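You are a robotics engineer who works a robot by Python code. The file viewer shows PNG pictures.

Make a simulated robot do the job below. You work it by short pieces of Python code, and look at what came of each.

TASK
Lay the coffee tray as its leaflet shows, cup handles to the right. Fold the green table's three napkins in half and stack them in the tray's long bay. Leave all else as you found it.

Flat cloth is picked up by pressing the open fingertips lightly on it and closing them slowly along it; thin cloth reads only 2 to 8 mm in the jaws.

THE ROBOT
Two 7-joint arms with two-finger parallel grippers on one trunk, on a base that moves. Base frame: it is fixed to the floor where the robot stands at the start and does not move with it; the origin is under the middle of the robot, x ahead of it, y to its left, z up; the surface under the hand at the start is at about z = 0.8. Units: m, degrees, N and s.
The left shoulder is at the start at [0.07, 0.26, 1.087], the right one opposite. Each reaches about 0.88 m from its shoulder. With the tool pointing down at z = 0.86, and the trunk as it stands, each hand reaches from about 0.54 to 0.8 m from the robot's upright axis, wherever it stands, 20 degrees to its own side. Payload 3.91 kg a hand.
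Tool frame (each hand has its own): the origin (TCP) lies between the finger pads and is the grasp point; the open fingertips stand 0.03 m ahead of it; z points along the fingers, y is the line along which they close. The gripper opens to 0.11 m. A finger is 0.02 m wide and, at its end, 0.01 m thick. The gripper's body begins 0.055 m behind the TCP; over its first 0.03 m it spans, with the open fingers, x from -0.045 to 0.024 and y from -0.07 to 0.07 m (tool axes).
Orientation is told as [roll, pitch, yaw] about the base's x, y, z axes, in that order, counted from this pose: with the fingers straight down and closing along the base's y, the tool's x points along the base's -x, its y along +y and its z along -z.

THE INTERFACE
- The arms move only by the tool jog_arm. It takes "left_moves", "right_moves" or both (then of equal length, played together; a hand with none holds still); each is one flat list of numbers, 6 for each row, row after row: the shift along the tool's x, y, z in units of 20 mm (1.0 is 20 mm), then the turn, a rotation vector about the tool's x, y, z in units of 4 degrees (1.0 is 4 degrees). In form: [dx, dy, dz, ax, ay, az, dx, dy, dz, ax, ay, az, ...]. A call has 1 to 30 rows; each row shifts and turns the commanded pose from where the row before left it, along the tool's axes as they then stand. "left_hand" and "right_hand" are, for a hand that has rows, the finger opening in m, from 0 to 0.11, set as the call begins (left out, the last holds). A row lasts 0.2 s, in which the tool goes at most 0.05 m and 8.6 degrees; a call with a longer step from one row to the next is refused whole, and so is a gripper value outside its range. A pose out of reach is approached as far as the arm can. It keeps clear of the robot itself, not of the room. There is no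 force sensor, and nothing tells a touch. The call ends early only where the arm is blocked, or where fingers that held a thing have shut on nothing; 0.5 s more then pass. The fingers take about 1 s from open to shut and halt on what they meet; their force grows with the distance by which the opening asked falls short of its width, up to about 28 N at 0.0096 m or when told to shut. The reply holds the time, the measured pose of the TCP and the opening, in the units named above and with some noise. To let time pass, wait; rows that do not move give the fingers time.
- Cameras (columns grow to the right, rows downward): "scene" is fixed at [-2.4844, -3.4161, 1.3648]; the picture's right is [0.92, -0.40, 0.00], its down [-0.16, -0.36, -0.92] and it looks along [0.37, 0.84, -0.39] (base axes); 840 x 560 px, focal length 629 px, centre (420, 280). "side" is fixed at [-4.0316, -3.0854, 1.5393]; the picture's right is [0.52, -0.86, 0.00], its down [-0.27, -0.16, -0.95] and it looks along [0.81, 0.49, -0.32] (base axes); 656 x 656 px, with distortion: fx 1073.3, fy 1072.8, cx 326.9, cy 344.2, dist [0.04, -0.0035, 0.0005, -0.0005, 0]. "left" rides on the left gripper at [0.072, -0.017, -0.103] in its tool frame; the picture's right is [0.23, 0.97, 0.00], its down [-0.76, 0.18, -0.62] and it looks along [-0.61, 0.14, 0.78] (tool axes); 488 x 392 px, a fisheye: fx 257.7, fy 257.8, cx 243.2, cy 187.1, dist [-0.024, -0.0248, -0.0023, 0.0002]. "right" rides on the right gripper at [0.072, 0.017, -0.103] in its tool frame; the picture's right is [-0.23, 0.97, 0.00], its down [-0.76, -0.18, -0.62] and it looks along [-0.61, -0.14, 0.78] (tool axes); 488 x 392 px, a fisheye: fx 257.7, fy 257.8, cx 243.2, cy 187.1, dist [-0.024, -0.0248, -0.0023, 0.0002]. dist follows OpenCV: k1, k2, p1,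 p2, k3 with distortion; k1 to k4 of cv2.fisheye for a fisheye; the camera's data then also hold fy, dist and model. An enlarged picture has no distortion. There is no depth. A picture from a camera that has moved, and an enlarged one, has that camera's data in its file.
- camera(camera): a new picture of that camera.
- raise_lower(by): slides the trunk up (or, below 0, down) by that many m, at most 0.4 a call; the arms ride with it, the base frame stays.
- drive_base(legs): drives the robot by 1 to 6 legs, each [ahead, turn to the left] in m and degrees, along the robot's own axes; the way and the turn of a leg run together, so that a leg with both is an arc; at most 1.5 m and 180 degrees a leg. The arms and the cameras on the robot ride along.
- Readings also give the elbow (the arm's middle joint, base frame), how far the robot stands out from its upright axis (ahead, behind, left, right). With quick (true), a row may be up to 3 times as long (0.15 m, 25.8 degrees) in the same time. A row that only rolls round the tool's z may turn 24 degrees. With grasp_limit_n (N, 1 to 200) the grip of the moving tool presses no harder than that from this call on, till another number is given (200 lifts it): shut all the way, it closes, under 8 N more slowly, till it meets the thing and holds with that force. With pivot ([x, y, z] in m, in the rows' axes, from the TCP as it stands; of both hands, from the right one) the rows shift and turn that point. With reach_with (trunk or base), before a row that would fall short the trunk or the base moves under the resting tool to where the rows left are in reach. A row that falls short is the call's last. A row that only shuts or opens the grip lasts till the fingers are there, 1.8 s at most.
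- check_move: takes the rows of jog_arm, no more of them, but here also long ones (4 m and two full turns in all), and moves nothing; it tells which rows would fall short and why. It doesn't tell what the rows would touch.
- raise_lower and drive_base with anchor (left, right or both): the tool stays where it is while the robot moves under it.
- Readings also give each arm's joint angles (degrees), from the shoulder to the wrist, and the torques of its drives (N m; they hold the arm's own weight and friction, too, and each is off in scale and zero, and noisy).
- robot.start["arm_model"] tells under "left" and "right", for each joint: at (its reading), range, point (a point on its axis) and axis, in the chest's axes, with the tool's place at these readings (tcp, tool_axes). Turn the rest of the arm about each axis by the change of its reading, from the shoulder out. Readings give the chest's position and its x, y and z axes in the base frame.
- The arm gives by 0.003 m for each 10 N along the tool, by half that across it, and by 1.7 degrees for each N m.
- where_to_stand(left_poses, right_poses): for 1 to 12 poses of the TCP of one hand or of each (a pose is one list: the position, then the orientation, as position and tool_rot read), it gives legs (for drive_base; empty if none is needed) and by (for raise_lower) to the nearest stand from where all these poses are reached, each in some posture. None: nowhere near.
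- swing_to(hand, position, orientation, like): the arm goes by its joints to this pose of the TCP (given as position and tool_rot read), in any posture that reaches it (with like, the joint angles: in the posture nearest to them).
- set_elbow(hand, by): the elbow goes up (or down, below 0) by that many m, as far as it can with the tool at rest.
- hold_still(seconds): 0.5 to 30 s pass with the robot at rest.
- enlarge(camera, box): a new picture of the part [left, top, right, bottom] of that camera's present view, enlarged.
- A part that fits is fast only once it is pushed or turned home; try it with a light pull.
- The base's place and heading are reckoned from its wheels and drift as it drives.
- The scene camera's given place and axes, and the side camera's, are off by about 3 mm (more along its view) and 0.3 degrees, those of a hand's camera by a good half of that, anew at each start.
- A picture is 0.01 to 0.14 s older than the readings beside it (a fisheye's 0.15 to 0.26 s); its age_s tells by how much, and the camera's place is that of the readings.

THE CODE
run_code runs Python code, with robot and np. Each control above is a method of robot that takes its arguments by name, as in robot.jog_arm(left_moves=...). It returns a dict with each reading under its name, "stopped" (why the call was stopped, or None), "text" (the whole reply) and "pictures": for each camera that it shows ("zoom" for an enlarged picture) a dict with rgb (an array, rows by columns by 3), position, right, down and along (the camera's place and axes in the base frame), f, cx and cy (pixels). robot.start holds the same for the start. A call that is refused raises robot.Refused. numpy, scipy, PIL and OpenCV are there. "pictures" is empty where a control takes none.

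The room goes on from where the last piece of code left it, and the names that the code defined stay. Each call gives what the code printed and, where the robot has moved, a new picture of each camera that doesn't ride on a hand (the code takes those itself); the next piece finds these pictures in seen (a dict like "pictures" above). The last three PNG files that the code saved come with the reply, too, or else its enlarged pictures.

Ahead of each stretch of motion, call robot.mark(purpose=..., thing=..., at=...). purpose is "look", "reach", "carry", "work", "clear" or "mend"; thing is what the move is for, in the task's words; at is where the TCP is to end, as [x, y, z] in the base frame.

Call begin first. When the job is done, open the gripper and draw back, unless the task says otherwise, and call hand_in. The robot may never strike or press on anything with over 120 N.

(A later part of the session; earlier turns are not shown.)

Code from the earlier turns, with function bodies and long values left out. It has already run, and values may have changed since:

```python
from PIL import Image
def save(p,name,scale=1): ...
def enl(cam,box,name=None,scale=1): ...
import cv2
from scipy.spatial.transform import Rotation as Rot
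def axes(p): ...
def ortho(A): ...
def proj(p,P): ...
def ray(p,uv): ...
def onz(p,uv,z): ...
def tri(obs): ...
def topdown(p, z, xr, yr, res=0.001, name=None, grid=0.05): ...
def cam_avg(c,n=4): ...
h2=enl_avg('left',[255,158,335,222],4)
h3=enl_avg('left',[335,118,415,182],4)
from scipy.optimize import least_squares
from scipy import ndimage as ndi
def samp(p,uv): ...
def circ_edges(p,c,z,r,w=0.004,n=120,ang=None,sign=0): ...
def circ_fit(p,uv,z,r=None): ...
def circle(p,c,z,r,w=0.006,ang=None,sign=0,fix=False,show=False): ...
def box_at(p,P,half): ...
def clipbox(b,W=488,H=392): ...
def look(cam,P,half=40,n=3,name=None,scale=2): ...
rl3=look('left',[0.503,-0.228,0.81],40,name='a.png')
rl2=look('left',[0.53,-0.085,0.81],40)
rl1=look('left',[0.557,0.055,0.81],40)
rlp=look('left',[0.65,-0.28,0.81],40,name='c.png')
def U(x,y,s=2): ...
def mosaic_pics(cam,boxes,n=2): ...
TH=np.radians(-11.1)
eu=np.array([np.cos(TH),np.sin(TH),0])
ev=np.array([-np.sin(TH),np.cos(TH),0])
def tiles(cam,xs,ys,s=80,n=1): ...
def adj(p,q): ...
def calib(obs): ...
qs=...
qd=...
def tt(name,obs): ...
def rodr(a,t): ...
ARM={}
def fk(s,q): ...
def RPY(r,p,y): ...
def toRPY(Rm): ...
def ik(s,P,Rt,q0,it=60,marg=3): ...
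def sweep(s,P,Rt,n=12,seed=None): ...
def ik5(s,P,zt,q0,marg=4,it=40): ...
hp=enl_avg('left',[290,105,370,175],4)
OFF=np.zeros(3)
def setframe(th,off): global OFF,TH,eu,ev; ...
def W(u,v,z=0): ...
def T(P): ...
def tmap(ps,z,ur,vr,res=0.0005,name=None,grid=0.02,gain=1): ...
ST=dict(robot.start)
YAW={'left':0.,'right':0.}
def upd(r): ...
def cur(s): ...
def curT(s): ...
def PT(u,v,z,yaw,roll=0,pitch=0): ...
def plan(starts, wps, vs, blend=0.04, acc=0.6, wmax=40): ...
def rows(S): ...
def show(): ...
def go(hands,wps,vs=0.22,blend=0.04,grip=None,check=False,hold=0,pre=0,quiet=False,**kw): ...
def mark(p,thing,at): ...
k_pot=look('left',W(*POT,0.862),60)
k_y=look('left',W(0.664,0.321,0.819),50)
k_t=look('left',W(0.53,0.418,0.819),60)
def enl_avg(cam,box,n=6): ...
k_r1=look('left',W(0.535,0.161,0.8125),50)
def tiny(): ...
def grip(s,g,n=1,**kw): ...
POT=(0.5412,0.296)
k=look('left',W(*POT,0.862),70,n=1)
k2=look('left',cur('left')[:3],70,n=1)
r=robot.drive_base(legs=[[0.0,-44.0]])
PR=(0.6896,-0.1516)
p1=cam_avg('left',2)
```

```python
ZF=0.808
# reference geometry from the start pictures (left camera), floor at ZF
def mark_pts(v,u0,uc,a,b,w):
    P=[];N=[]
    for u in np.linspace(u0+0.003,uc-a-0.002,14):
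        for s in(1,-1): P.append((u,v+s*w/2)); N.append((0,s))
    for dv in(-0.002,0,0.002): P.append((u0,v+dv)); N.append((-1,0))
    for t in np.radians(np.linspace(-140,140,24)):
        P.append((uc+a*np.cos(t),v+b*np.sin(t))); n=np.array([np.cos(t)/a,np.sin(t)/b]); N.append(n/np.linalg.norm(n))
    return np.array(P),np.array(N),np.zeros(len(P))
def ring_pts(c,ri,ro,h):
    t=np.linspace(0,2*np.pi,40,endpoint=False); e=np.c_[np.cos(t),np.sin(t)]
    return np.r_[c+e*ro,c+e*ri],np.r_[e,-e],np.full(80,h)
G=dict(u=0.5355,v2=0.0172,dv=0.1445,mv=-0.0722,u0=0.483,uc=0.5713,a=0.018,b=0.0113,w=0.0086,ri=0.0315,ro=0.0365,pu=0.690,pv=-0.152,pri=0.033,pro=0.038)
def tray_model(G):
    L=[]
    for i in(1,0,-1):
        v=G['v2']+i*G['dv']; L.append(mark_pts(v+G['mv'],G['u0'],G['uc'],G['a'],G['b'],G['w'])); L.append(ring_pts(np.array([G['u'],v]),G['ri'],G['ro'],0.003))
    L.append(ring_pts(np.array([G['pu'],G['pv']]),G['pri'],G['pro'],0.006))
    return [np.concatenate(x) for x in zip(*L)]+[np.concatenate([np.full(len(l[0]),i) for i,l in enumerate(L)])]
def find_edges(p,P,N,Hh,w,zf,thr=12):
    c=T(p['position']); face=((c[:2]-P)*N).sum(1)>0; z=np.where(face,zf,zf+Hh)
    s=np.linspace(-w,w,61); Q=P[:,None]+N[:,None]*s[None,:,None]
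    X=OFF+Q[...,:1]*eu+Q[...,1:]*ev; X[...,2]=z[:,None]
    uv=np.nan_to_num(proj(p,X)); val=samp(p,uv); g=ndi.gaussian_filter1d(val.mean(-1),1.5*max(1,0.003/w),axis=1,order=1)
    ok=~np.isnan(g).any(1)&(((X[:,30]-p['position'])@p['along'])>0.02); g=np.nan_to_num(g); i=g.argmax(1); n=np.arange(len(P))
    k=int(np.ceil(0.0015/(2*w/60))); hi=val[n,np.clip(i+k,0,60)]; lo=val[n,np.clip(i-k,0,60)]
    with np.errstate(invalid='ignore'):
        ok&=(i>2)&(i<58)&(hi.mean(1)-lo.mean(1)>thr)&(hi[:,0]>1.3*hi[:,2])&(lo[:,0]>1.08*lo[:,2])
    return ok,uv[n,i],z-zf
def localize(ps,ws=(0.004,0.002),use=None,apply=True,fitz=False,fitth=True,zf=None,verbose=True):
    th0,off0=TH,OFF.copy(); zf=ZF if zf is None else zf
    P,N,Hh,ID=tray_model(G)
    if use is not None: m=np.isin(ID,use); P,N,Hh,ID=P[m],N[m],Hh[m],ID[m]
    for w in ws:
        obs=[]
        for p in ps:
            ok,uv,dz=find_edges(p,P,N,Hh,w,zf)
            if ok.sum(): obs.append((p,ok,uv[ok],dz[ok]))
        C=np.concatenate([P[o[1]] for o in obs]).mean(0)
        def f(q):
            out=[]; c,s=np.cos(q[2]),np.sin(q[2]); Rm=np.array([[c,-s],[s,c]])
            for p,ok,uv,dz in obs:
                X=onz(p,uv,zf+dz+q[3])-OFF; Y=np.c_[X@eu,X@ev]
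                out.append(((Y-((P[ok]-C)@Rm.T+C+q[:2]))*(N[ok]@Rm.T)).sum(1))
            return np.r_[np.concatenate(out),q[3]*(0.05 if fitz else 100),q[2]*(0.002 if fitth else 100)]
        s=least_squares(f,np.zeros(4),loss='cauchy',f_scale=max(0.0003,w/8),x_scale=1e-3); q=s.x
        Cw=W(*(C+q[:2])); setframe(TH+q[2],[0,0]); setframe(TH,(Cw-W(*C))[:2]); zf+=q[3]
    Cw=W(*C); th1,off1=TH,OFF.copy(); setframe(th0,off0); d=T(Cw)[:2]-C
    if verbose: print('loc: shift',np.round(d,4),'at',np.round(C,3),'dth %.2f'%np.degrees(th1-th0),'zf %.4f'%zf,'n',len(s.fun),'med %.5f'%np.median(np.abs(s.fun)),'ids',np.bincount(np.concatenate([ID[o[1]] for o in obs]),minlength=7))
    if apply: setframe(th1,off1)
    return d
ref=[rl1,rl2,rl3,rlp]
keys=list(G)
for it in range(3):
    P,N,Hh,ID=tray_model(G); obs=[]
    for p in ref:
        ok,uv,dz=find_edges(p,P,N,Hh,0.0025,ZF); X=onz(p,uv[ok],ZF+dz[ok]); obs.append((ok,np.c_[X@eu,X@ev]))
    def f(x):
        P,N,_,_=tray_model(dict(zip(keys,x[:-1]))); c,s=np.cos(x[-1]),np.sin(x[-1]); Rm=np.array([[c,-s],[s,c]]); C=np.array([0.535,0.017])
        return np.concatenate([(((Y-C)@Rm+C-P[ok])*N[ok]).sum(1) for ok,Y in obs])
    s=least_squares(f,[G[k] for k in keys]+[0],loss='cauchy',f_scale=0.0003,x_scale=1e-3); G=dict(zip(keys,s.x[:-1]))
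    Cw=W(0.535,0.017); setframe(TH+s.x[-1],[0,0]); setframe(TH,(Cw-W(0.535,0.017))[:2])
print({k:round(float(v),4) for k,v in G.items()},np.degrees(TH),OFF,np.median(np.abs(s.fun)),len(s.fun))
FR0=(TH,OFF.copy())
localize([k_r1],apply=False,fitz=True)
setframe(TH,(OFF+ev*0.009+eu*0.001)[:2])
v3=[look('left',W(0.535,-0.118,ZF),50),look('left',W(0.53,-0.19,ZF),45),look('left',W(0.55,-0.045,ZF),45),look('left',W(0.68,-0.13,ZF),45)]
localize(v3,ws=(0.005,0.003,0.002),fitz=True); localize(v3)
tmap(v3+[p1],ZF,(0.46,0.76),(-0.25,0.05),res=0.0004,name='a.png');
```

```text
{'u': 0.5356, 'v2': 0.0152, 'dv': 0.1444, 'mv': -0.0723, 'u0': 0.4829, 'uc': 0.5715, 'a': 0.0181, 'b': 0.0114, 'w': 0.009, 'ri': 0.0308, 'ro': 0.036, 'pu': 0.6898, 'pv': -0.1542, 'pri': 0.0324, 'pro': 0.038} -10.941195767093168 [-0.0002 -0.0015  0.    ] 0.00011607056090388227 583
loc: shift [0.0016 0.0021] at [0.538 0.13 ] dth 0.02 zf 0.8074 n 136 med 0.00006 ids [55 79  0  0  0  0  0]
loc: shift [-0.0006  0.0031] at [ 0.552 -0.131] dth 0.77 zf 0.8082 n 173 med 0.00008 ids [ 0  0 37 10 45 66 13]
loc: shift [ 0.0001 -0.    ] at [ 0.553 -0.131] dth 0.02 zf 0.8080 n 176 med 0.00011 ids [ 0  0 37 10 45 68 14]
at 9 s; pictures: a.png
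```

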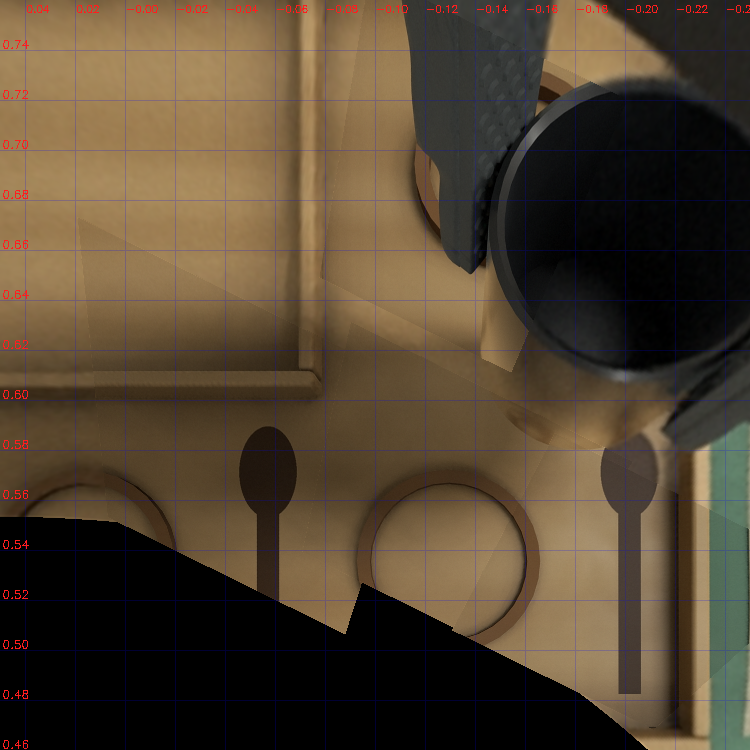

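```python
FR0=(FR0[0],np.zeros(3))
def B2T(x,y): return np.array([x*np.cos(FR0[0])+y*np.sin(FR0[0]),-x*np.sin(FR0[0])+y*np.cos(FR0[0])])
def old2T(u,v):
    t=np.radians(-11.1); return B2T(u*np.cos(t)-v*np.sin(t),u*np.sin(t)+v*np.cos(t))
TEAL=B2T(0.6012,0.3088); YEL=B2T(0.7155,0.1892); print(TEAL,YEL)
PR=np.array([G['pu'],G['pv']])
def inhand(s,dz,r,w=0.002,sign=0,half=70,ang=None,name=None,c0=None):
    c=cur(s); k=look(s,c[:3]+[0,0,dz],half,n=2)
    q,uv=circle(k,c[:2] if c0 is None else c0,c[2]+dz,r,w=w,sign=sign,ang=ang)
    if name:
        im=k['rgb'].astype(np.uint8).copy()
        for x,y in uv: cv2.circle(im,(int(round(x)),int(round(y))),1,(255,0,0),-1)
        Image.fromarray(im).save(name)
    d=RPY(*c[3:6]).T@(np.r_[q[:2],c[2]+dz]-c[:3]); print('  in tool',d); return d,q
for dz in(0.001,0.003): d,q=inhand('left',dz,0.0268,w=0.002,sign=1,name='a.png')
```

```text
[0.5317 0.4173] [0.6666 0.3216]
circle z=0.9161 c=(0.5561, -0.2682) D=0.0548 med 0.00034 inl 0.62
  in tool [-0.0016 -0.0003 -0.001 ]
circle z=0.9181 c=(0.5550, -0.2681) D=0.0527 med 0.00009 inl 0.82
  in tool [-0.0008 -0.001  -0.003 ]
at 9 s; pictures: a.png
```

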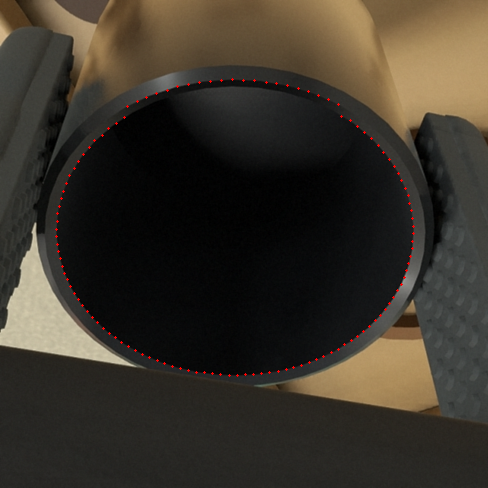

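```python
def tool_off(yaw,d): # table-frame uv offset of a tool-frame offset
    return (RPY(0,0,yaw)@np.r_[d[:2],0])[:2]
tg=PR-tool_off(-42,[-0.001,-0.0007])
go('left',[PT(*tg,0.905,-42),PT(*tg,0.884,-42)],vs=[0.2,0.08],blend=0.02)
v4=[look('left',W(*PR,ZF),60),look('left',W(0.6,-0.17,ZF),50),look('left',W(0.6,-0.1,ZF),50)]
save(v4[0],'a.png',1.5)
zz=adj(look('side',W(*PR,0.84),22,n=2),qd); save(zz,'b.png',1)
tmap(v4,0.814,(0.60,0.74),(-0.22,-0.08),res=0.0002,name='c.png',grid=0.01);
localize(v4,apply=False,fitth=False)
```

```text
left T [  0.6896  -0.1527   0.8837   0.       0.1    -41.955 ] gap 0.0598 q [110.0, 13.9, -130.1, 61.5, -67.6, 33.4, 128.5]
right T [  0.1213  -0.6201   1.0116   0.1      0.     -33.055 ] gap 0.1101 q [-21.0, 137.6, 16.4, 112.0, -59.7, 35.3, 138.0]
t 10.2 base [0.002, -0.0002, -43.3] chest z 1.0869 stopped None
loc: shift [-0.0002  0.0001] at [ 0.631 -0.173] dth -0.00 zf 0.8080 n 55 med 0.00009 ids [ 0  0  0  0 21  0 32]
at 10 s; pictures: scene, side, a.png, b.png, c.png
```

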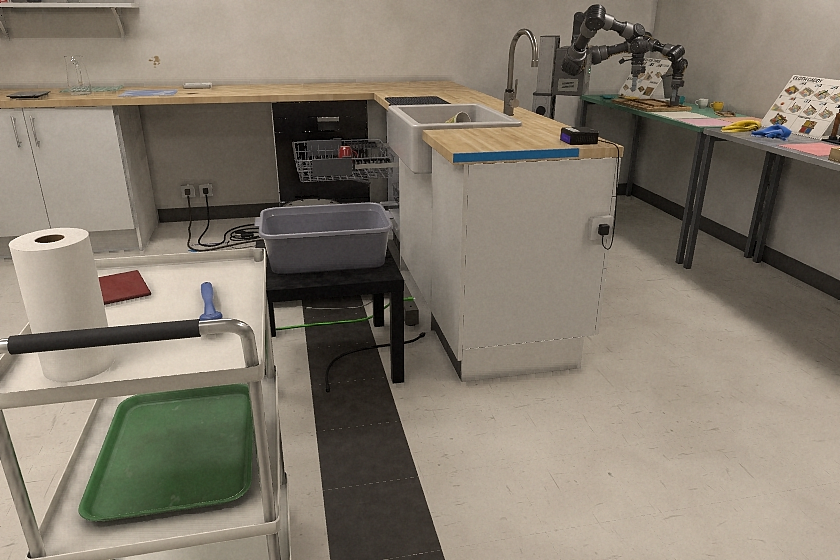

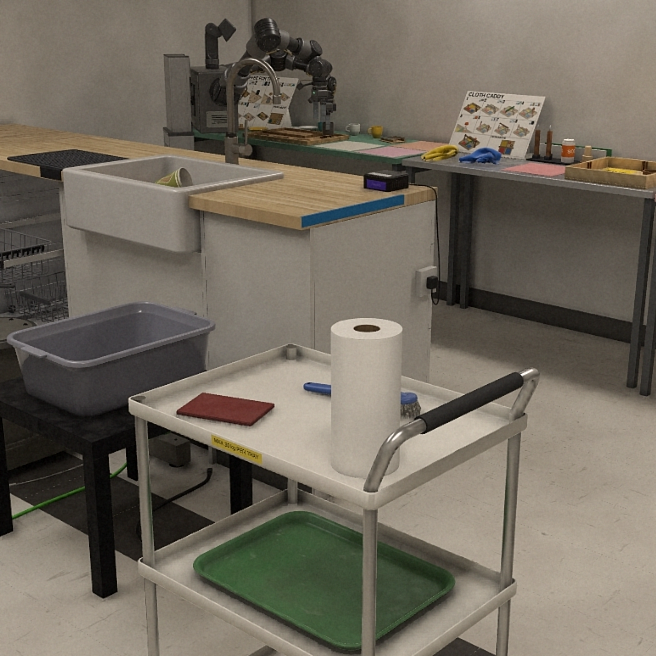

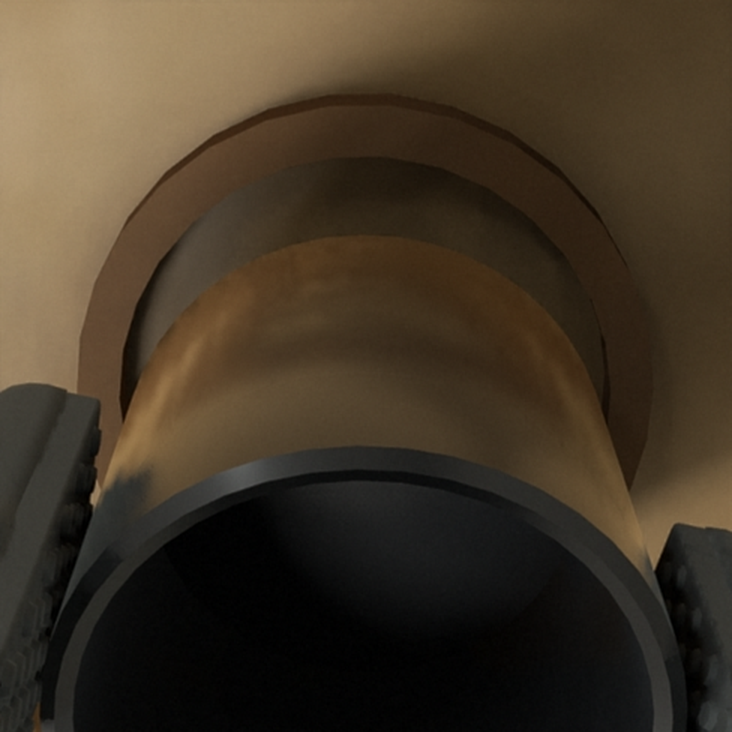

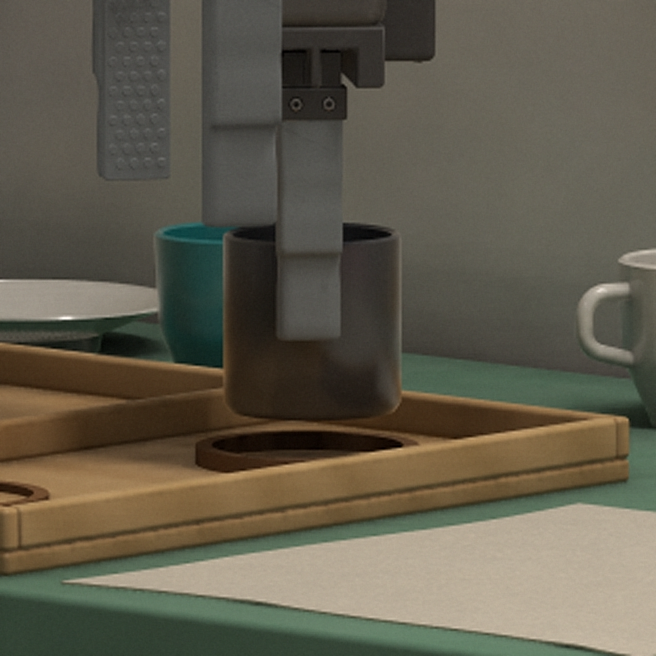

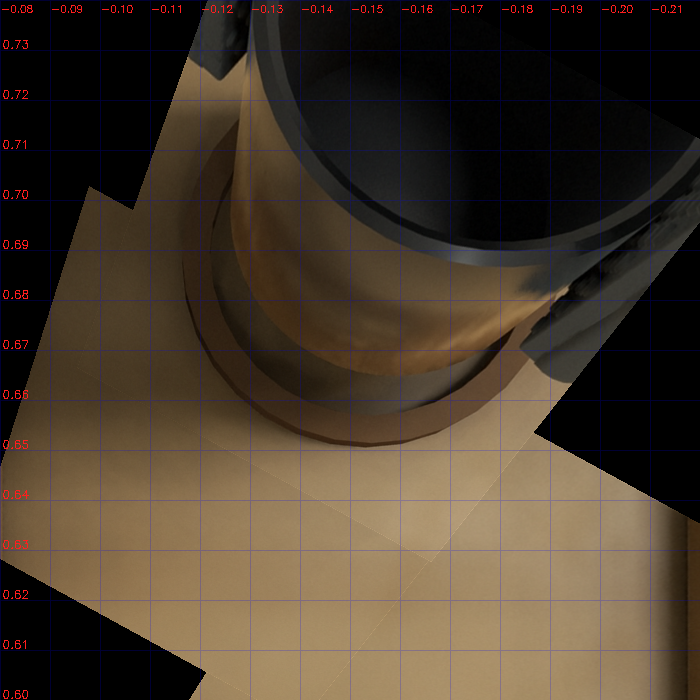

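```python
tg2=tg+np.array([-0.0007,0.0007])
go('left',[PT(*tg2,0.8655,-42)],vs=0.04,quiet=True); print(curT('left'),ST['left_joint torques'])
zz=adj(look('side',W(*PR,0.84),22,n=2),qd); save(zz,'b.png',1)
LID=old2T(0.665,0.447)
go('left',[PT(*tg2,0.93,-42),PT(0.62,0.2,0.96,-20),PT(*LID,0.90,0)],check=True);
```

```text
[  0.6889  -0.1518   0.8659   0.       0.1    -41.855 ] [25.71, 0.82, 5.13, -3.11, 0.14, 0.09, 0.06]
18 rows: left hand would fall short: row 11, 12, 13, 14, 15, 16, 17, 18 (row 11: joint 3, 5 at its end (1 is at the shoulder); short by 0.004 m and 0.0 degrees; another posture of the arm reaches the last pose; with reach_with the robot looks for a place from which the rows are in reach)
at 11 s; pictures: scene, side, b.png
```

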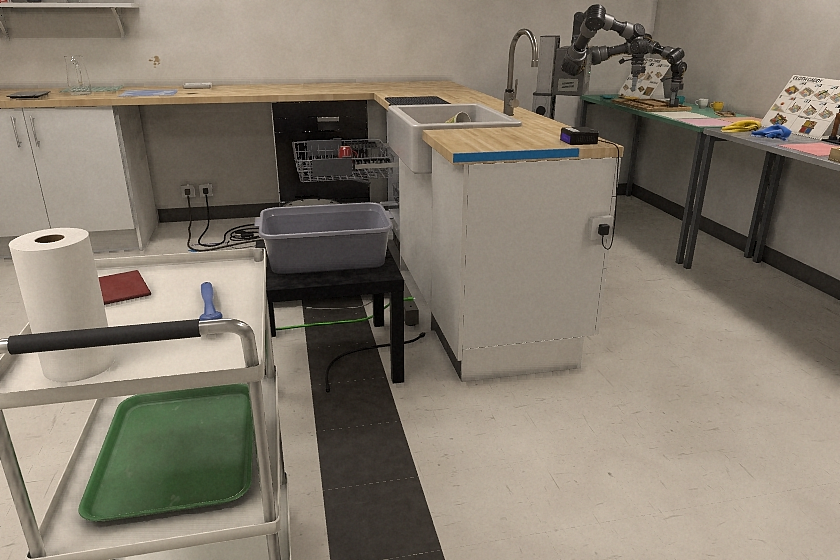

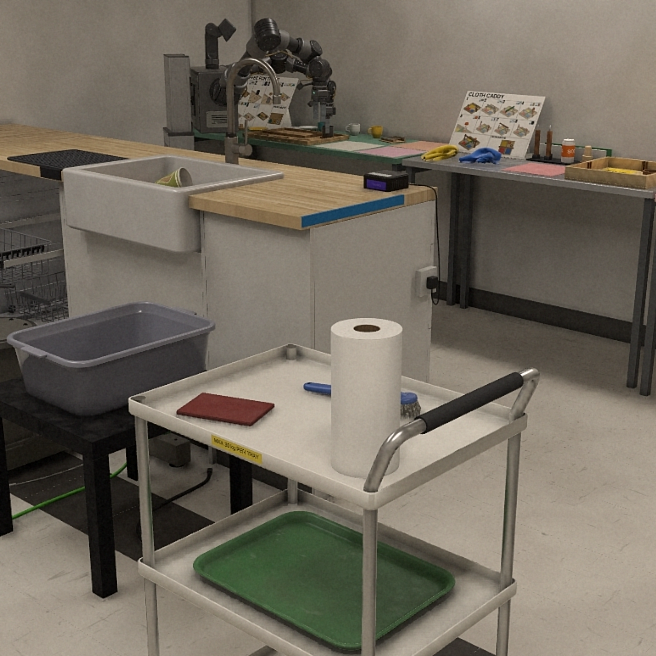

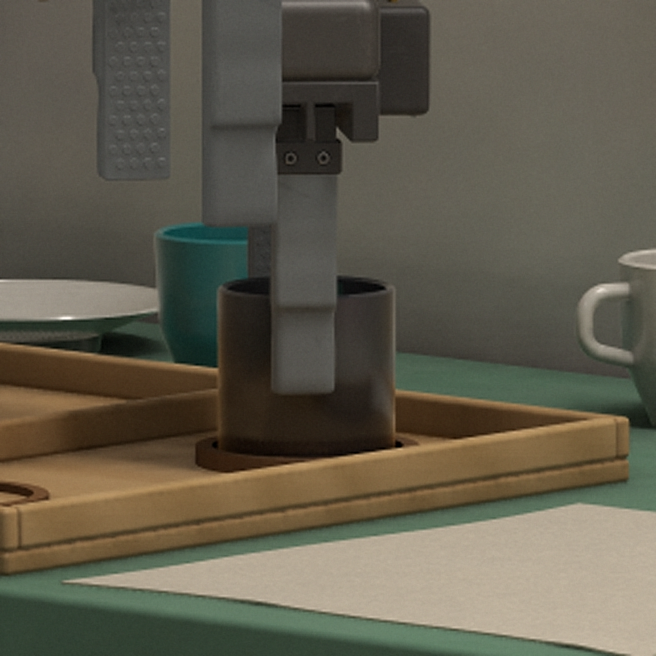

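```python
def chest_pose(base=None,cz=None):
    # base: (u,v,psi) in table frame
    if base is None:
        Rc=ortho(np.array(ST['chest axes']).T); pc=np.array(ST['chest position'],float)
    else:
        Rc=Rot.from_euler('z',base[2]+np.degrees(TH),degrees=True).as_matrix(); pc=W(base[0],base[1],ST['chest position'][2])
    if cz is not None: pc=np.r_[pc[:2],cz]
    return pc,Rc
def tochest(pose,cp): pc,Rc=cp; return Rc.T@(pose[:3]-pc),Rc.T@RPY(*pose[3:6])
def margin(s,q,n=7): rg=ARM[s]['rg'][:n]; return np.min(np.minimum(q[:n]-rg[:,0],rg[:,1]-q[:n]))
def swivel(s,q):
    _,_,pts,_=fk(s,q); a=pts[5]-pts[1]; a/=np.linalg.norm(a); e=pts[3]-pts[1]; e-=a*(e@a)
    up=np.array([0,0,1.])-a*a[2]; up/=np.linalg.norm(up); out=np.cross(up,a)*(1 if s=='left' else -1)
    return np.degrees(np.arctan2(e@out,e@up))
def family(s,pose,cp,n=60):
    P,Rt=tochest(pose,cp); rng=np.random.default_rng(1); rg=ARM[s]['rg']; out=[]
    for i in range(n):
        q,e=ik5(s,P,Rt[:,2],rng.uniform(rg[:,0],rg[:,1]),marg=2)
        if e<1e-3:
            Rm=fk(s,q)[1]; d=Rot.from_matrix(Rm.T@Rt).as_rotvec()[2]; sg=np.sign(fk(s,q)[3][6]@Rm[:,2])
            q[6]=(q[6]+sg*np.degrees(d)+180)%360-180; out.append(np.r_[swivel(s,q),q,margin(s,q,6)])
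    return np.array(sorted(out,key=lambda r:r[0]))
print('now swivel',swivel('left',ST['left_joint angles']),swivel('right',ST['right_joint angles']))
for cz in (1.087,1.2):
    for nm,ps in (('lid',PT(*LID,0.84,0)),('teal',PT(*TEAL,0.838,-45)),('ring1',PT(0.5356,0.16,0.846,-45)),('potring',PT(*PR,0.90,-45))):
        F=family('left',ps,chest_pose(cz=cz)); print(cz,nm,len(F))
        if len(F):
            for row in F[np.unique(np.linspace(0,len(F)-1,5).astype(int))]: print('   ',np.round(row).astype(int))
tiny()
```

```text
now swivel 33.56578656083498 40.8600818957676
1.087 lid 38
    [ -53  104   36   99   78   75   15 -172    9]
    [-22 -52 140 -61  86  35  31 168   7]
    [ 13 -26 125 -38  88 -22  33 139  22]
    [ 60  -1  98  -9  76 -82  10 109   2]
    [ 60   0  98 -10  76 -82  10 110   2]
1.087 teal 32
    [-60 105  30  94 115  74   7 113  10]
    [-26 -45 145 -70 117  33  13 106   2]
    [ 11 -11 132 -58 118 -14  14  96  15]
    [ 54  43 113 -62 116 -67   8  86  17]
    [ 67  67 110 -73 114 -82   5  84   2]
1.087 ring1 37
    [-64 101 -12  97 133  80   4 137   4]
    [-14 135   9 145 133  18   4 138   2]
    [ 45 -37 123  19 133 -56   4 138  11]
    [  64  123   69 -126  133  -79    4  138    5]
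    [  66  117   71 -119  133  -82    4  138    2]
1.087 potring 27
    [ -41  106  -17  116   54   82   25 -137    2]
    [ -23  116  -13  145   66   53   42 -157    2]
    [  32  111   13 -130   61  -69   35  124   15]
    [  41  106   15 -115   54  -82   25  116    2]
    [  41  106   15 -115   54  -82   25  116    2]
1.2 lid 38
    [ -46   95   40  118   74   61   12 -173   23]
    [-16 -64 130 -43  81  24  25 164   2]
    [ 24 -41 109 -15  80 -34  23 130  25]
    [  54   89   87 -112   72  -68    7  109   16]
    [ 70   7  82 -12  67 -82  -6 101   2]
1.2 teal 36
    [-60  90  33 111 108  70  -6 119  14]
    [-12 -49 129 -50 111  15   4 103  17]
    [ 18 166  67 129 111 -22   3  92   4]
    [ 45  45 104 -82 109 -53  -2  84  31]
    [  70  111  108 -122  107  -80  -10   77    4]
1.2 ring1 36
    [-62  88 -10 109 125  75 -12 145   9]
    [ 11 -57 145  -6 126 -13  -9 137   2]
    [ 41 -64 120  28 126 -50 -10 133   2]
    [ 66  77  71 -95 125 -79 -13 131   5]
    [ 69  70  71 -85 125 -82 -13 131   2]
1.2 potring 25
    [ -52   90  -18  102   48   82    8 -133    2]
    [ -24  105  -13  145   64   46   34 -160    2]
    [  36   99   14 -126   58  -65   25  124   19]
    [  53   90   16 -101   48  -82    7  111    2]
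    [  53   90   16 -101   48  -82    7  111    2]
at 11 s; pictures: t.png
```

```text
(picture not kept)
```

```python
def chk(s,wps,dz=0,step=0.06,label=''):
    # long rows, subdivided; dz emulates a trunk that is higher by dz
    pts=[cur(s)]+([cur(s)-np.r_[0,0,dz,0,0,0]] if dz else [])+[np.asarray(w)-np.r_[0,0,dz,0,0,0] for w in wps]
    S=[pts[0]];lab=[]
    for i,(a,b) in enumerate(zip(pts[:-1],pts[1:])):
        n=int(np.ceil(max(np.abs(b-a)[3:].max()/60,1)))
        for k in range(1,n+1): S.append(a+(b-a)*k/n)
        lab.append(len(S)-1)
    r=robot.check_move(**{s+'_moves':rows(np.array(S))}); print(label,'dz',dz,'rows of wps',lab,':',r['text']); return r
R1=np.array([G['u'],G['v2']+G['dv']]);R2=np.array([G['u'],G['v2']]);R3=np.array([G['u'],G['v2']-G['dv']])
for dz in (0.08,0.12,0.16):
    chk('left',[PT(*tg2,0.92,-42),PT(0.66,0.2,0.92,-25),PT(*LID,0.89,-10),PT(*LID,0.84,-10),PT(*LID,0.92,-10),PT(0.66,0.2,0.93,-25),PT(*PR,0.93,-42),PT(*PR,0.90,-42),PT(*PR,0.93,-42),
        PT(0.6,0.2,0.9,-42),PT(*TEAL,0.87,-45),PT(*TEAL,0.835,-45),PT(*TEAL,0.87,-45),PT(*R1,0.87,-45),PT(*R1,0.843,-45)],dz)
```

```text
dz 0.08 rows of wps [1, 2, 3, 4, 5, 6, 7, 8, 9, 10, 11, 12, 13, 14, 15, 16] : left hand would fall short: row 4, 6, 7, 12, 13, 14, 15 (row 4: joint 3, 5 at its end (1 is at the shoulder); short by 0.061 m and 4.0 degrees; another posture of the arm reaches the last pose; with reach_with the robot looks for a place from which the rows are in reach)
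 dz 0.12 rows of wps [1, 2, 3, 4, 5, 6, 7, 8, 9, 10, 11, 12, 13, 14, 15, 16] : every row is in reach
 dz 0.16 rows of wps [1, 2, 3, 4, 5, 6, 7, 8, 9, 10, 11, 12, 13, 14, 15, 16] : every row is in reach
at 11 s; pictures: scene, side
```

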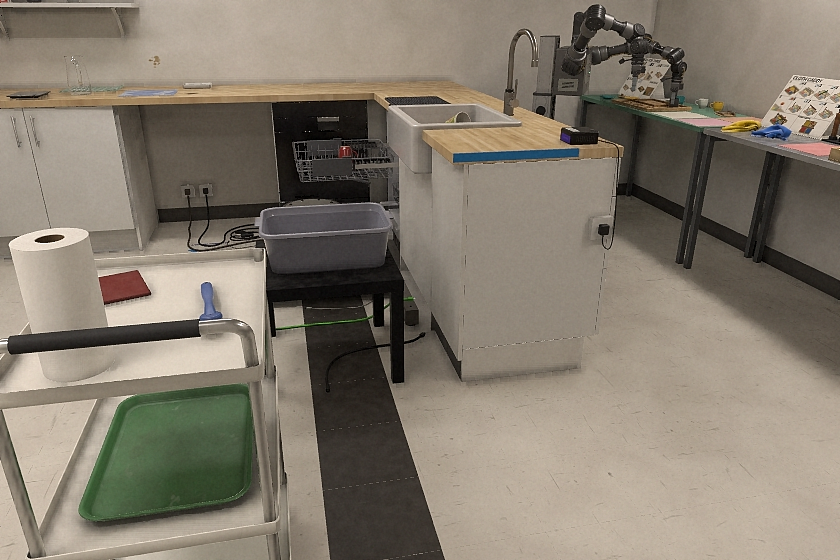

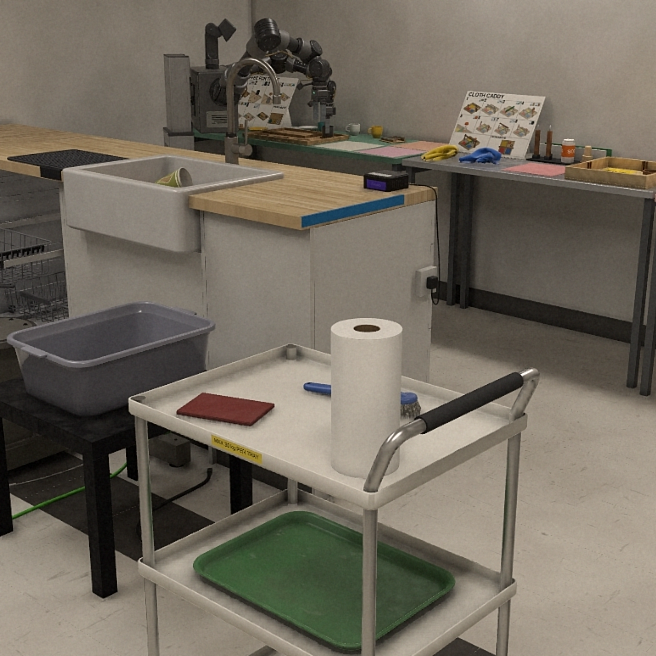

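```python
mark('clear','pot',W(*tg2,1.016))
grip('left',0.08)
upd(robot.raise_lower(by=0.15)); show()
p5=cam_avg('left',2); save(p5,'a.png',1.5)
v5=[look('left',W(*PR,0.84),50),look('left',W(0.847,0.022,0.83),40),look('left',W(0.889,0.165,0.816),40),look('left',W(0.9,-0.145,0.83),40),look('left',W(0.60,-0.13,ZF),50),look('left',W(0.56,-0.2,ZF),40)]
Image.fromarray(np.hstack([v['rgb'] for v in v5[:3]]).astype(np.uint8)).save('b.png')
localize(v5,apply=False,fitz=True)
```

```text
gap [0.0797] t 12.1 None
left T [  0.6889  -0.1529   1.0149   0.       0.1    -41.855 ] gap 0.0797 q [107.4, 14.6, -127.7, 61.3, -68.2, 30.4, 128.1]
right T [  0.1211  -0.6207   1.1606   0.1      0.     -33.055 ] gap 0.1101 q [-21.0, 137.4, 16.4, 112.0, -59.7, 35.2, 138.0]
t 14.5 base [0.002, -0.0002, -43.3] chest z 1.2371 stopped None
loc: shift [ 0.0007 -0.0006] at [ 0.618 -0.166] dth -0.09 zf 0.8078 n 129 med 0.00006 ids [ 0  0  0  0 49 16 62]
at 14 s; pictures: scene, side, a.png, b.png
```

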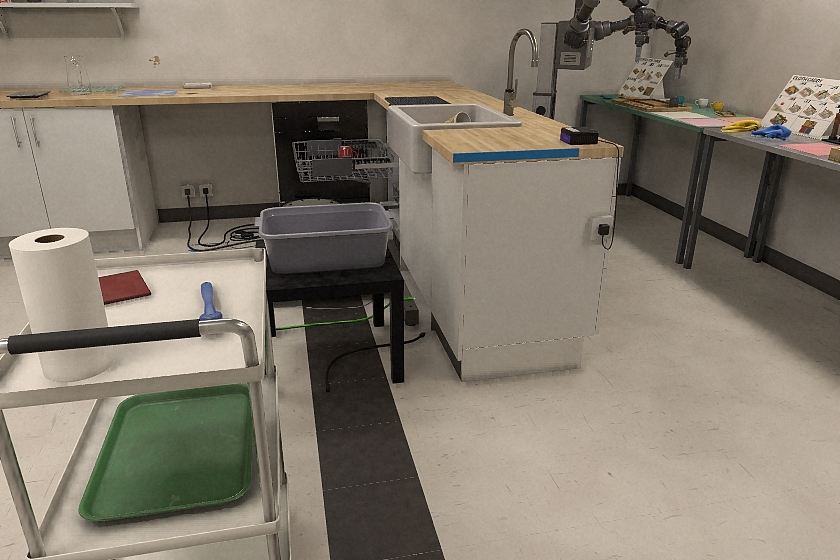

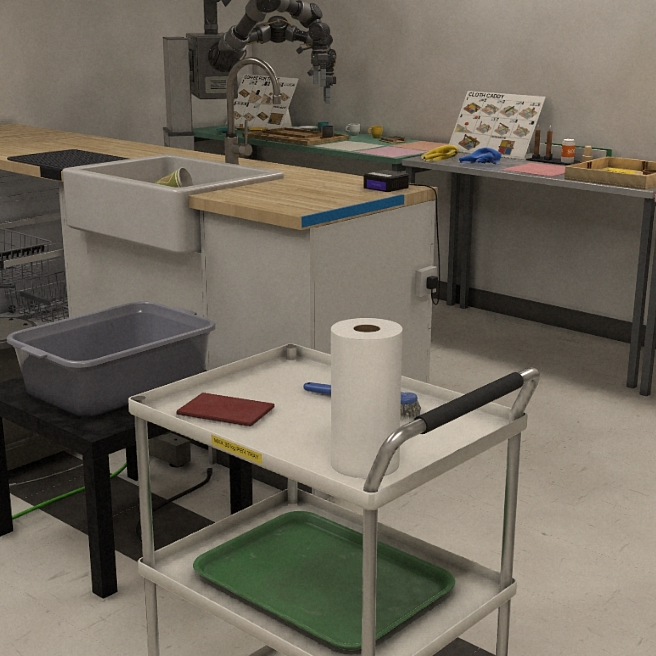

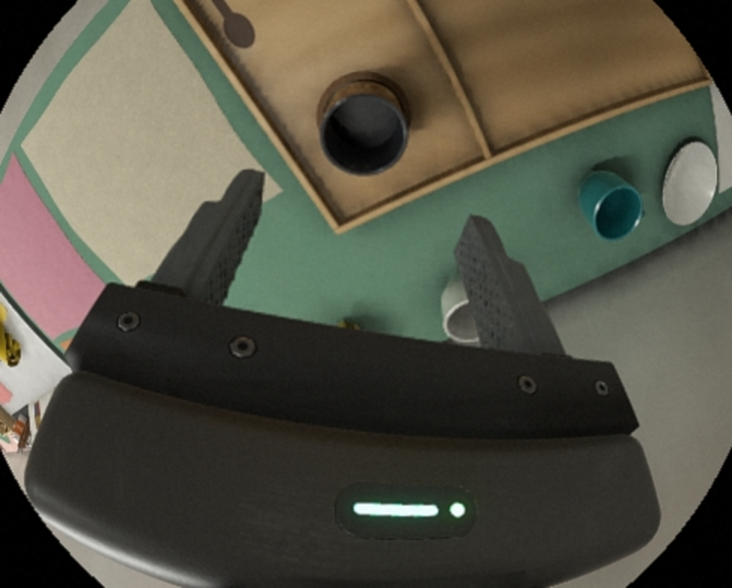

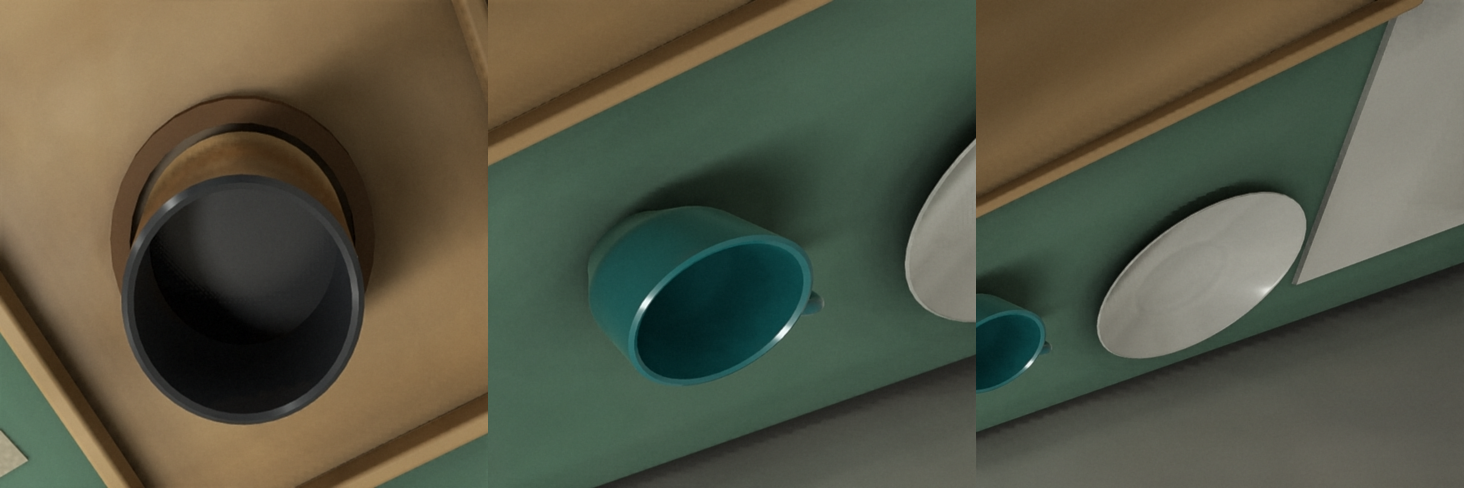

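```python
q,_=circle(v5[0],W(*PR)[:2],0.868,0.0268,w=0.002,sign=1); print('pot top',T(q[:2]))
q,_=circle(v5[2],W(0.889,0.165)[:2],0.816,0.055,w=0.008); WS=T(q[:2]); print('white saucer',WS)
tmap(v5[1:4],0.856,(0.78,0.98),(-0.2,0.24),res=0.0004,name='a.png',grid=0.02)
def fixed(cam,P,half,n=3):
    p=adj(robot.camera(camera=cam)['pictures'][cam],qs if cam=='scene' else qd); H,Wd=p['rgb'].shape[:2]
    return adj(enl_avg(cam,clipbox(box_at(p,P,half),Wd,H),n),qs if cam=='scene' else qd)
def W0(u,v,z): return np.array([u*np.cos(FR0[0])-v*np.sin(FR0[0]),u*np.sin(FR0[0])+v*np.cos(FR0[0]),z])
def T0(P): return np.r_[B2T(P[0],P[1]),P[2]]
fl=fixed('side',W0(0.62,0.42,0.82),28,6); save(fl,'b.png',2)
fs=fixed('scene',W0(0.62,0.42,0.82),20,6); save(fs,'c.png',1)
```

```text
circle z=0.8680 c=(0.6515, -0.2706) D=0.0534 med 0.00004 inl 0.80
pot top [ 0.6902 -0.1545]
circle z=0.8160 c=(0.9058, 0.0075) D=0.1106 med 0.00020 inl 0.93
white saucer [0.8915 0.164 ]
at 14 s; pictures: a.png, b.png, c.png
```

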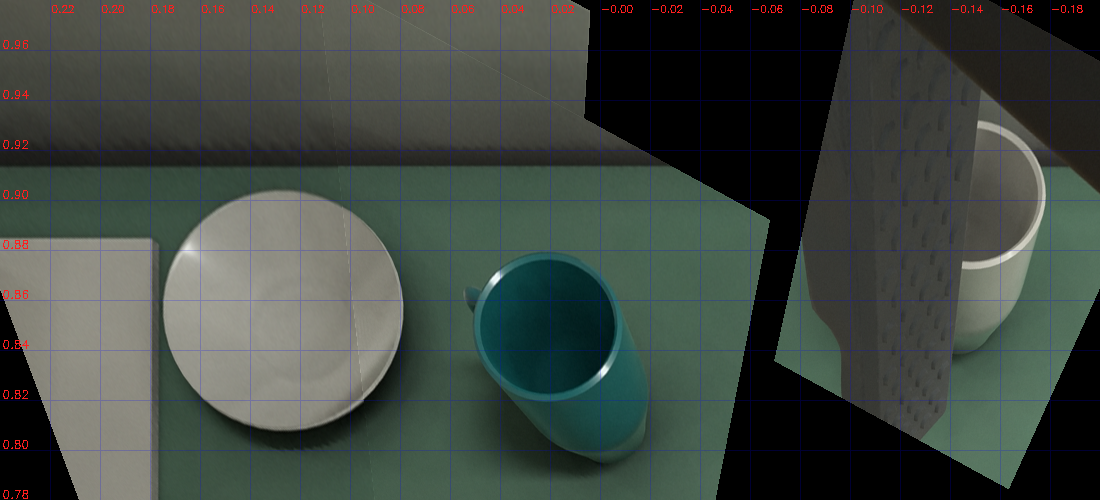

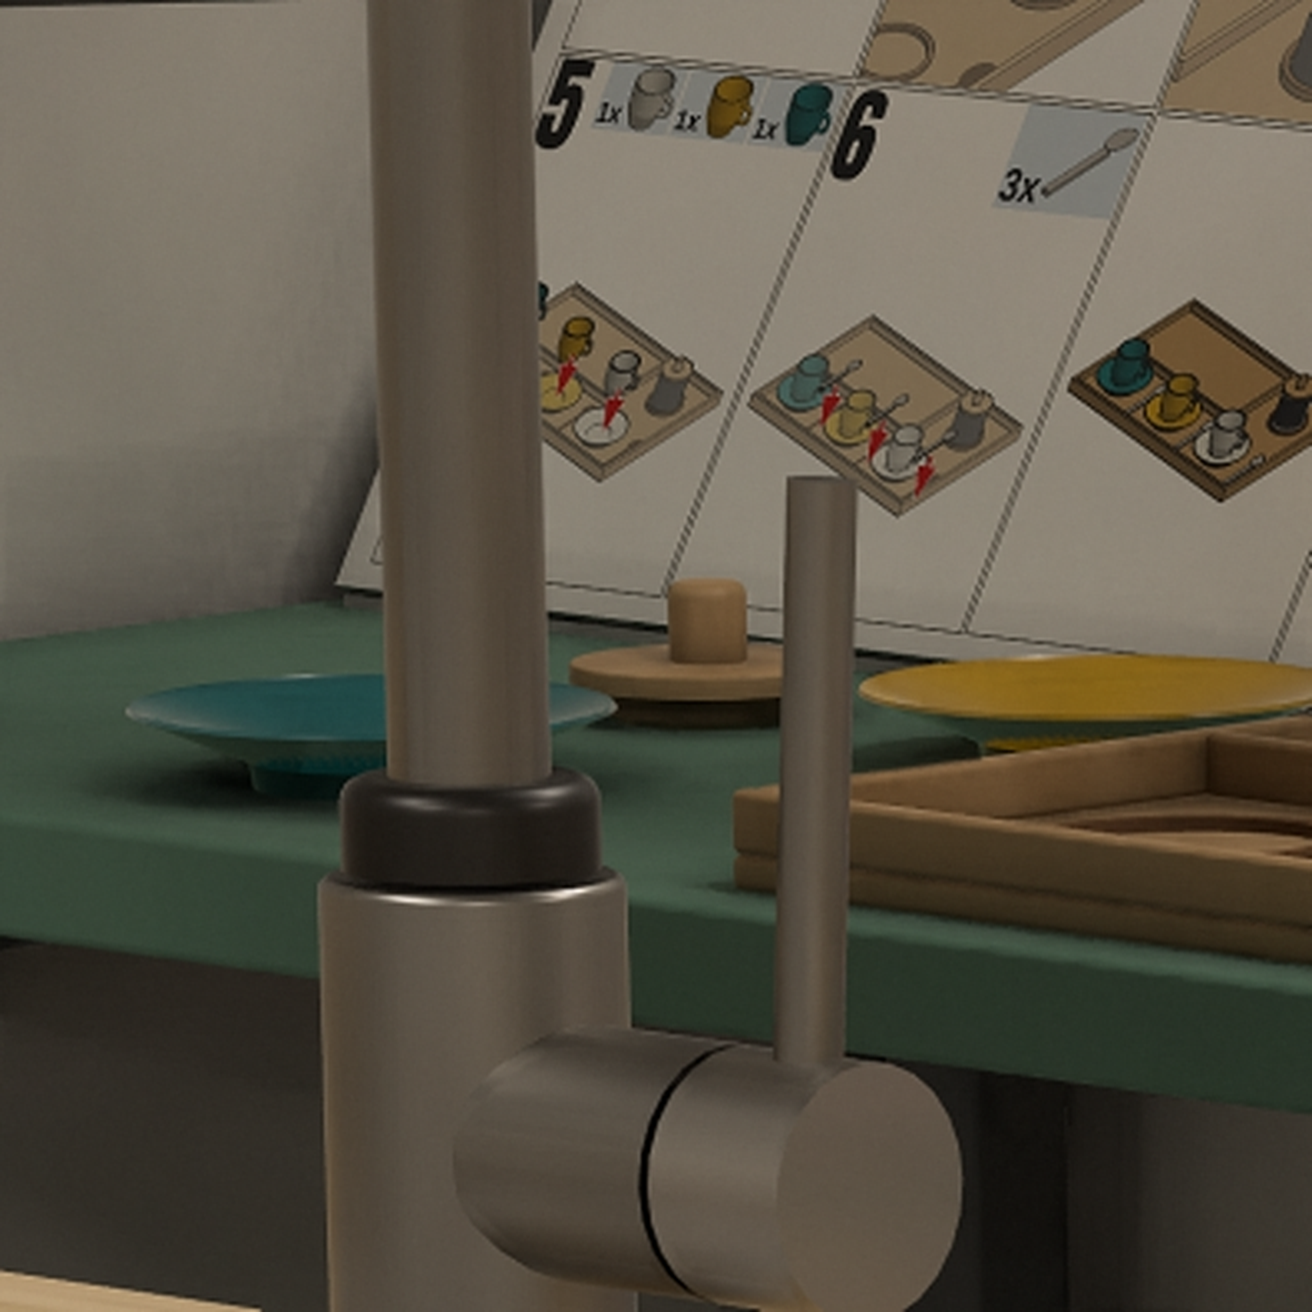

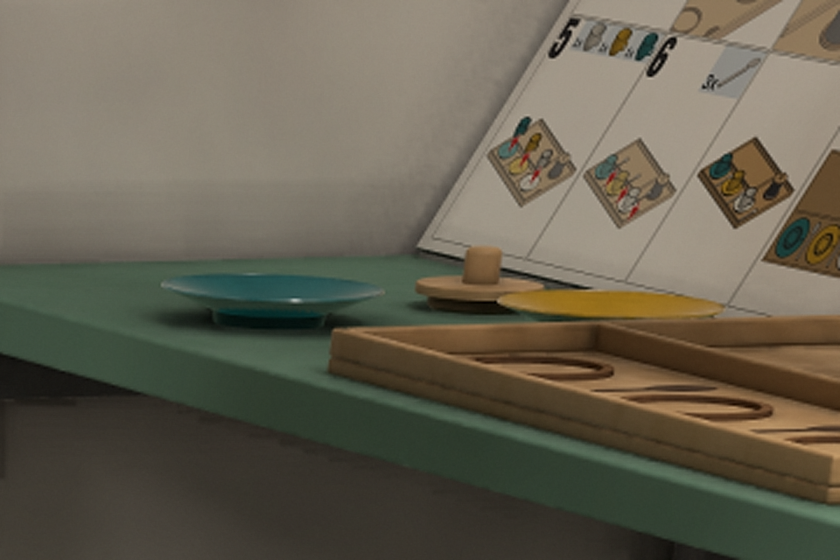

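```python
X,e=tri([(fl,U(708,584)),(fs,(482,250))]); print('knob top',T0(X),e)
X2,e=tri([(fl,U(371,712)),(fs,(273,288))]); print('teal',T0(X2),e,TEAL)
LID=(T0(X)-T0(X2))[:2]+TEAL; print(LID)
wp=[PT(0.66,0.1,0.95,-30),PT(LID[0],LID[1]-0.04,0.92,-10),PT(*LID,0.885,-10)]
r=go('left',wp,check=True)
if 'every row' in r['text']:
    mark('reach','lid',W(*LID,0.843))
    go('left',wp,grip=0.045,blend=0.08)
    p6=cam_avg('left',2); save(p6,'a.png',1.5)
    kl=look('left',W(*LID,0.815),55)
    tmap([kl],0.829,(LID[0]-0.05,LID[0]+0.05),(LID[1]-0.05,LID[1]+0.05),res=0.0002,name='b.png',grid=0.01)
```

```text
knob top [0.6647 0.4467 0.8312] [array([-0. ,  0.2]), array([ 0. , -0.2])]
teal [0.5346 0.4205 0.8175] [array([ 0. , -1.9]), array([-0.3,  1.7])] [0.5317 0.4173]
[0.6618 0.4435]
17 rows: every row is in reach
left T [  0.6643   0.4442   0.8844   0.       0.     -10.455 ] gap 0.0448 q [108.9, 87.7, -130.9, 73.3, -69.0, 6.9, 99.2]
right T [  0.1214  -0.6196   1.1616   0.1      0.     -33.055 ] gap 0.1101 q [-21.0, 137.5, 16.5, 112.0, -59.7, 35.3, 138.0]
t 18.2 base [0.002, -0.0002, -43.3] chest z 1.2368 stopped None
at 18 s; pictures: scene, side, a.png, b.png
```

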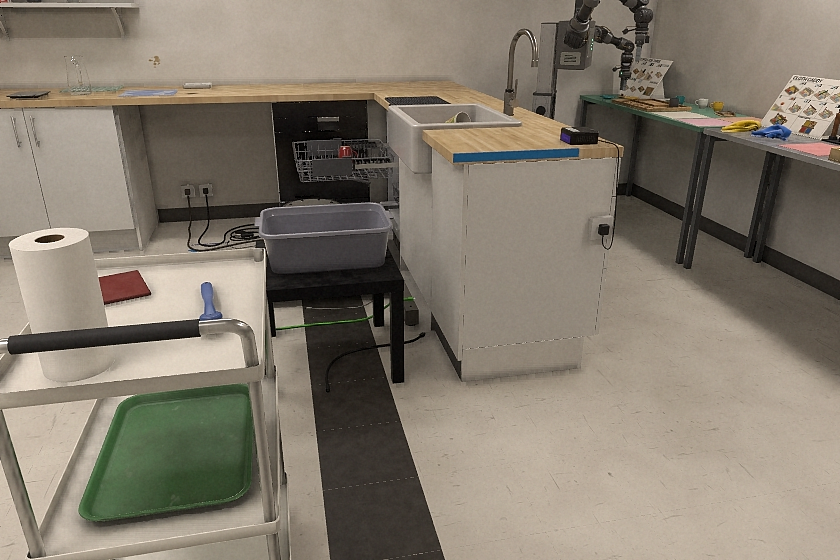

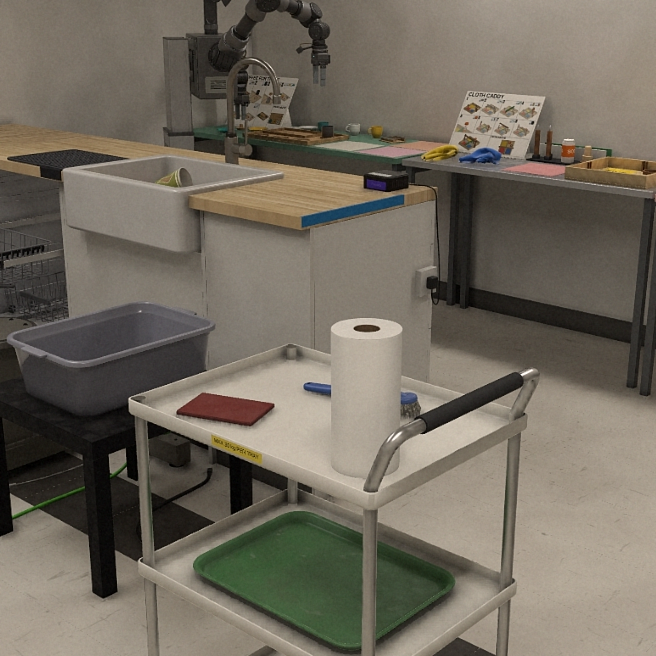

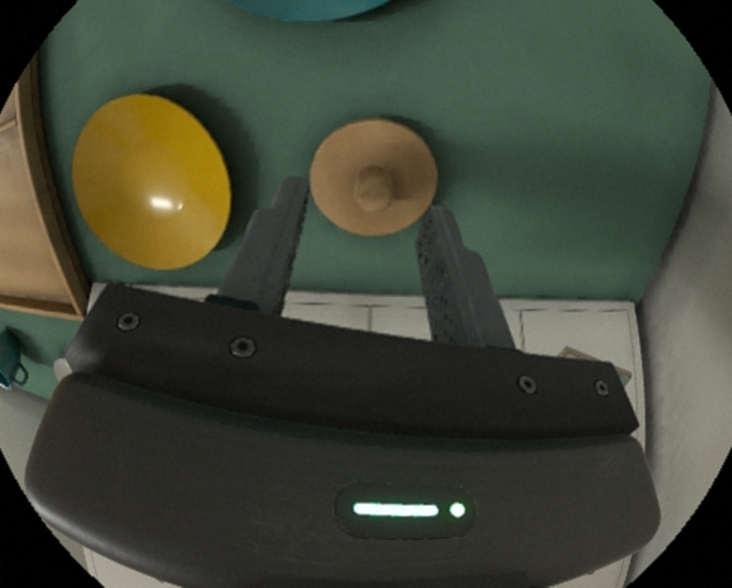

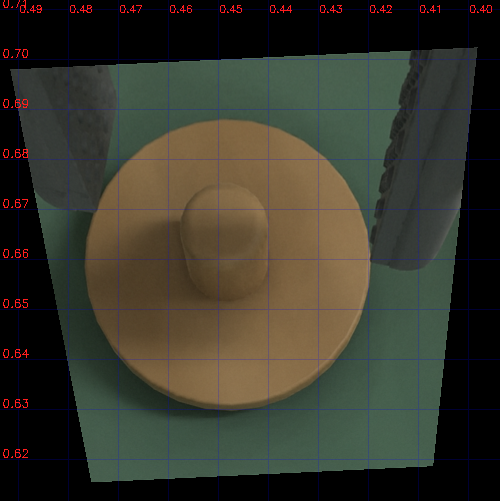

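```python
q,_=circle(kl,W(0.667,0.4488)[:2],0.811,0.0318,w=0.003); LID=T(q[:2]); print(LID)
ky=look('left',W(*YEL,0.816),75); q,_=circle(ky,W(*YEL)[:2],0.816,0.055,w=0.006); print('yel',T(q[:2]),YEL)
tg=LID-tool_off(-10,[0,-0.0007])
go('left',[PT(*tg,0.862,-10),PT(*tg,0.8445,-10)],vs=[0.12,0.06],blend=0.01,quiet=True); print(curT('left'))
grip('left',0.0,grasp_limit_n=15)
a=fixed('scene',W0(*LID,0.825),20,3); b=look('left',cur('left')[:3]-[0,0,0.03],60)
Image.fromarray(np.hstack([a['rgb'][36:524,150:700],b['rgb']]).astype(np.uint8)).save('a.png')
d,q=inhand('left',0.811-cur('left')[2],0.0318,w=0.003,name='b.png')
```

```text
circle z=0.8110 c=(0.7348, 0.3275) D=0.0641 med 0.00020 inl 0.97
[0.6669 0.4488]
circle z=0.8160 c=(0.7140, 0.2019) D=0.1091 med 0.00018 inl 0.95
yel [0.6684 0.3215] [0.6666 0.3216]
[ 0.6668  0.4497  0.8441  0.      0.     -9.955 ]
gap [0.0166] t 21.4 None
circle z=0.8110 c=(0.7362, 0.3271) D=0.0653 med 0.00038 inl 0.82
  in tool [-0.0013 -0.0006  0.034 ]
at 21 s; pictures: scene, side, a.png, b.png
```

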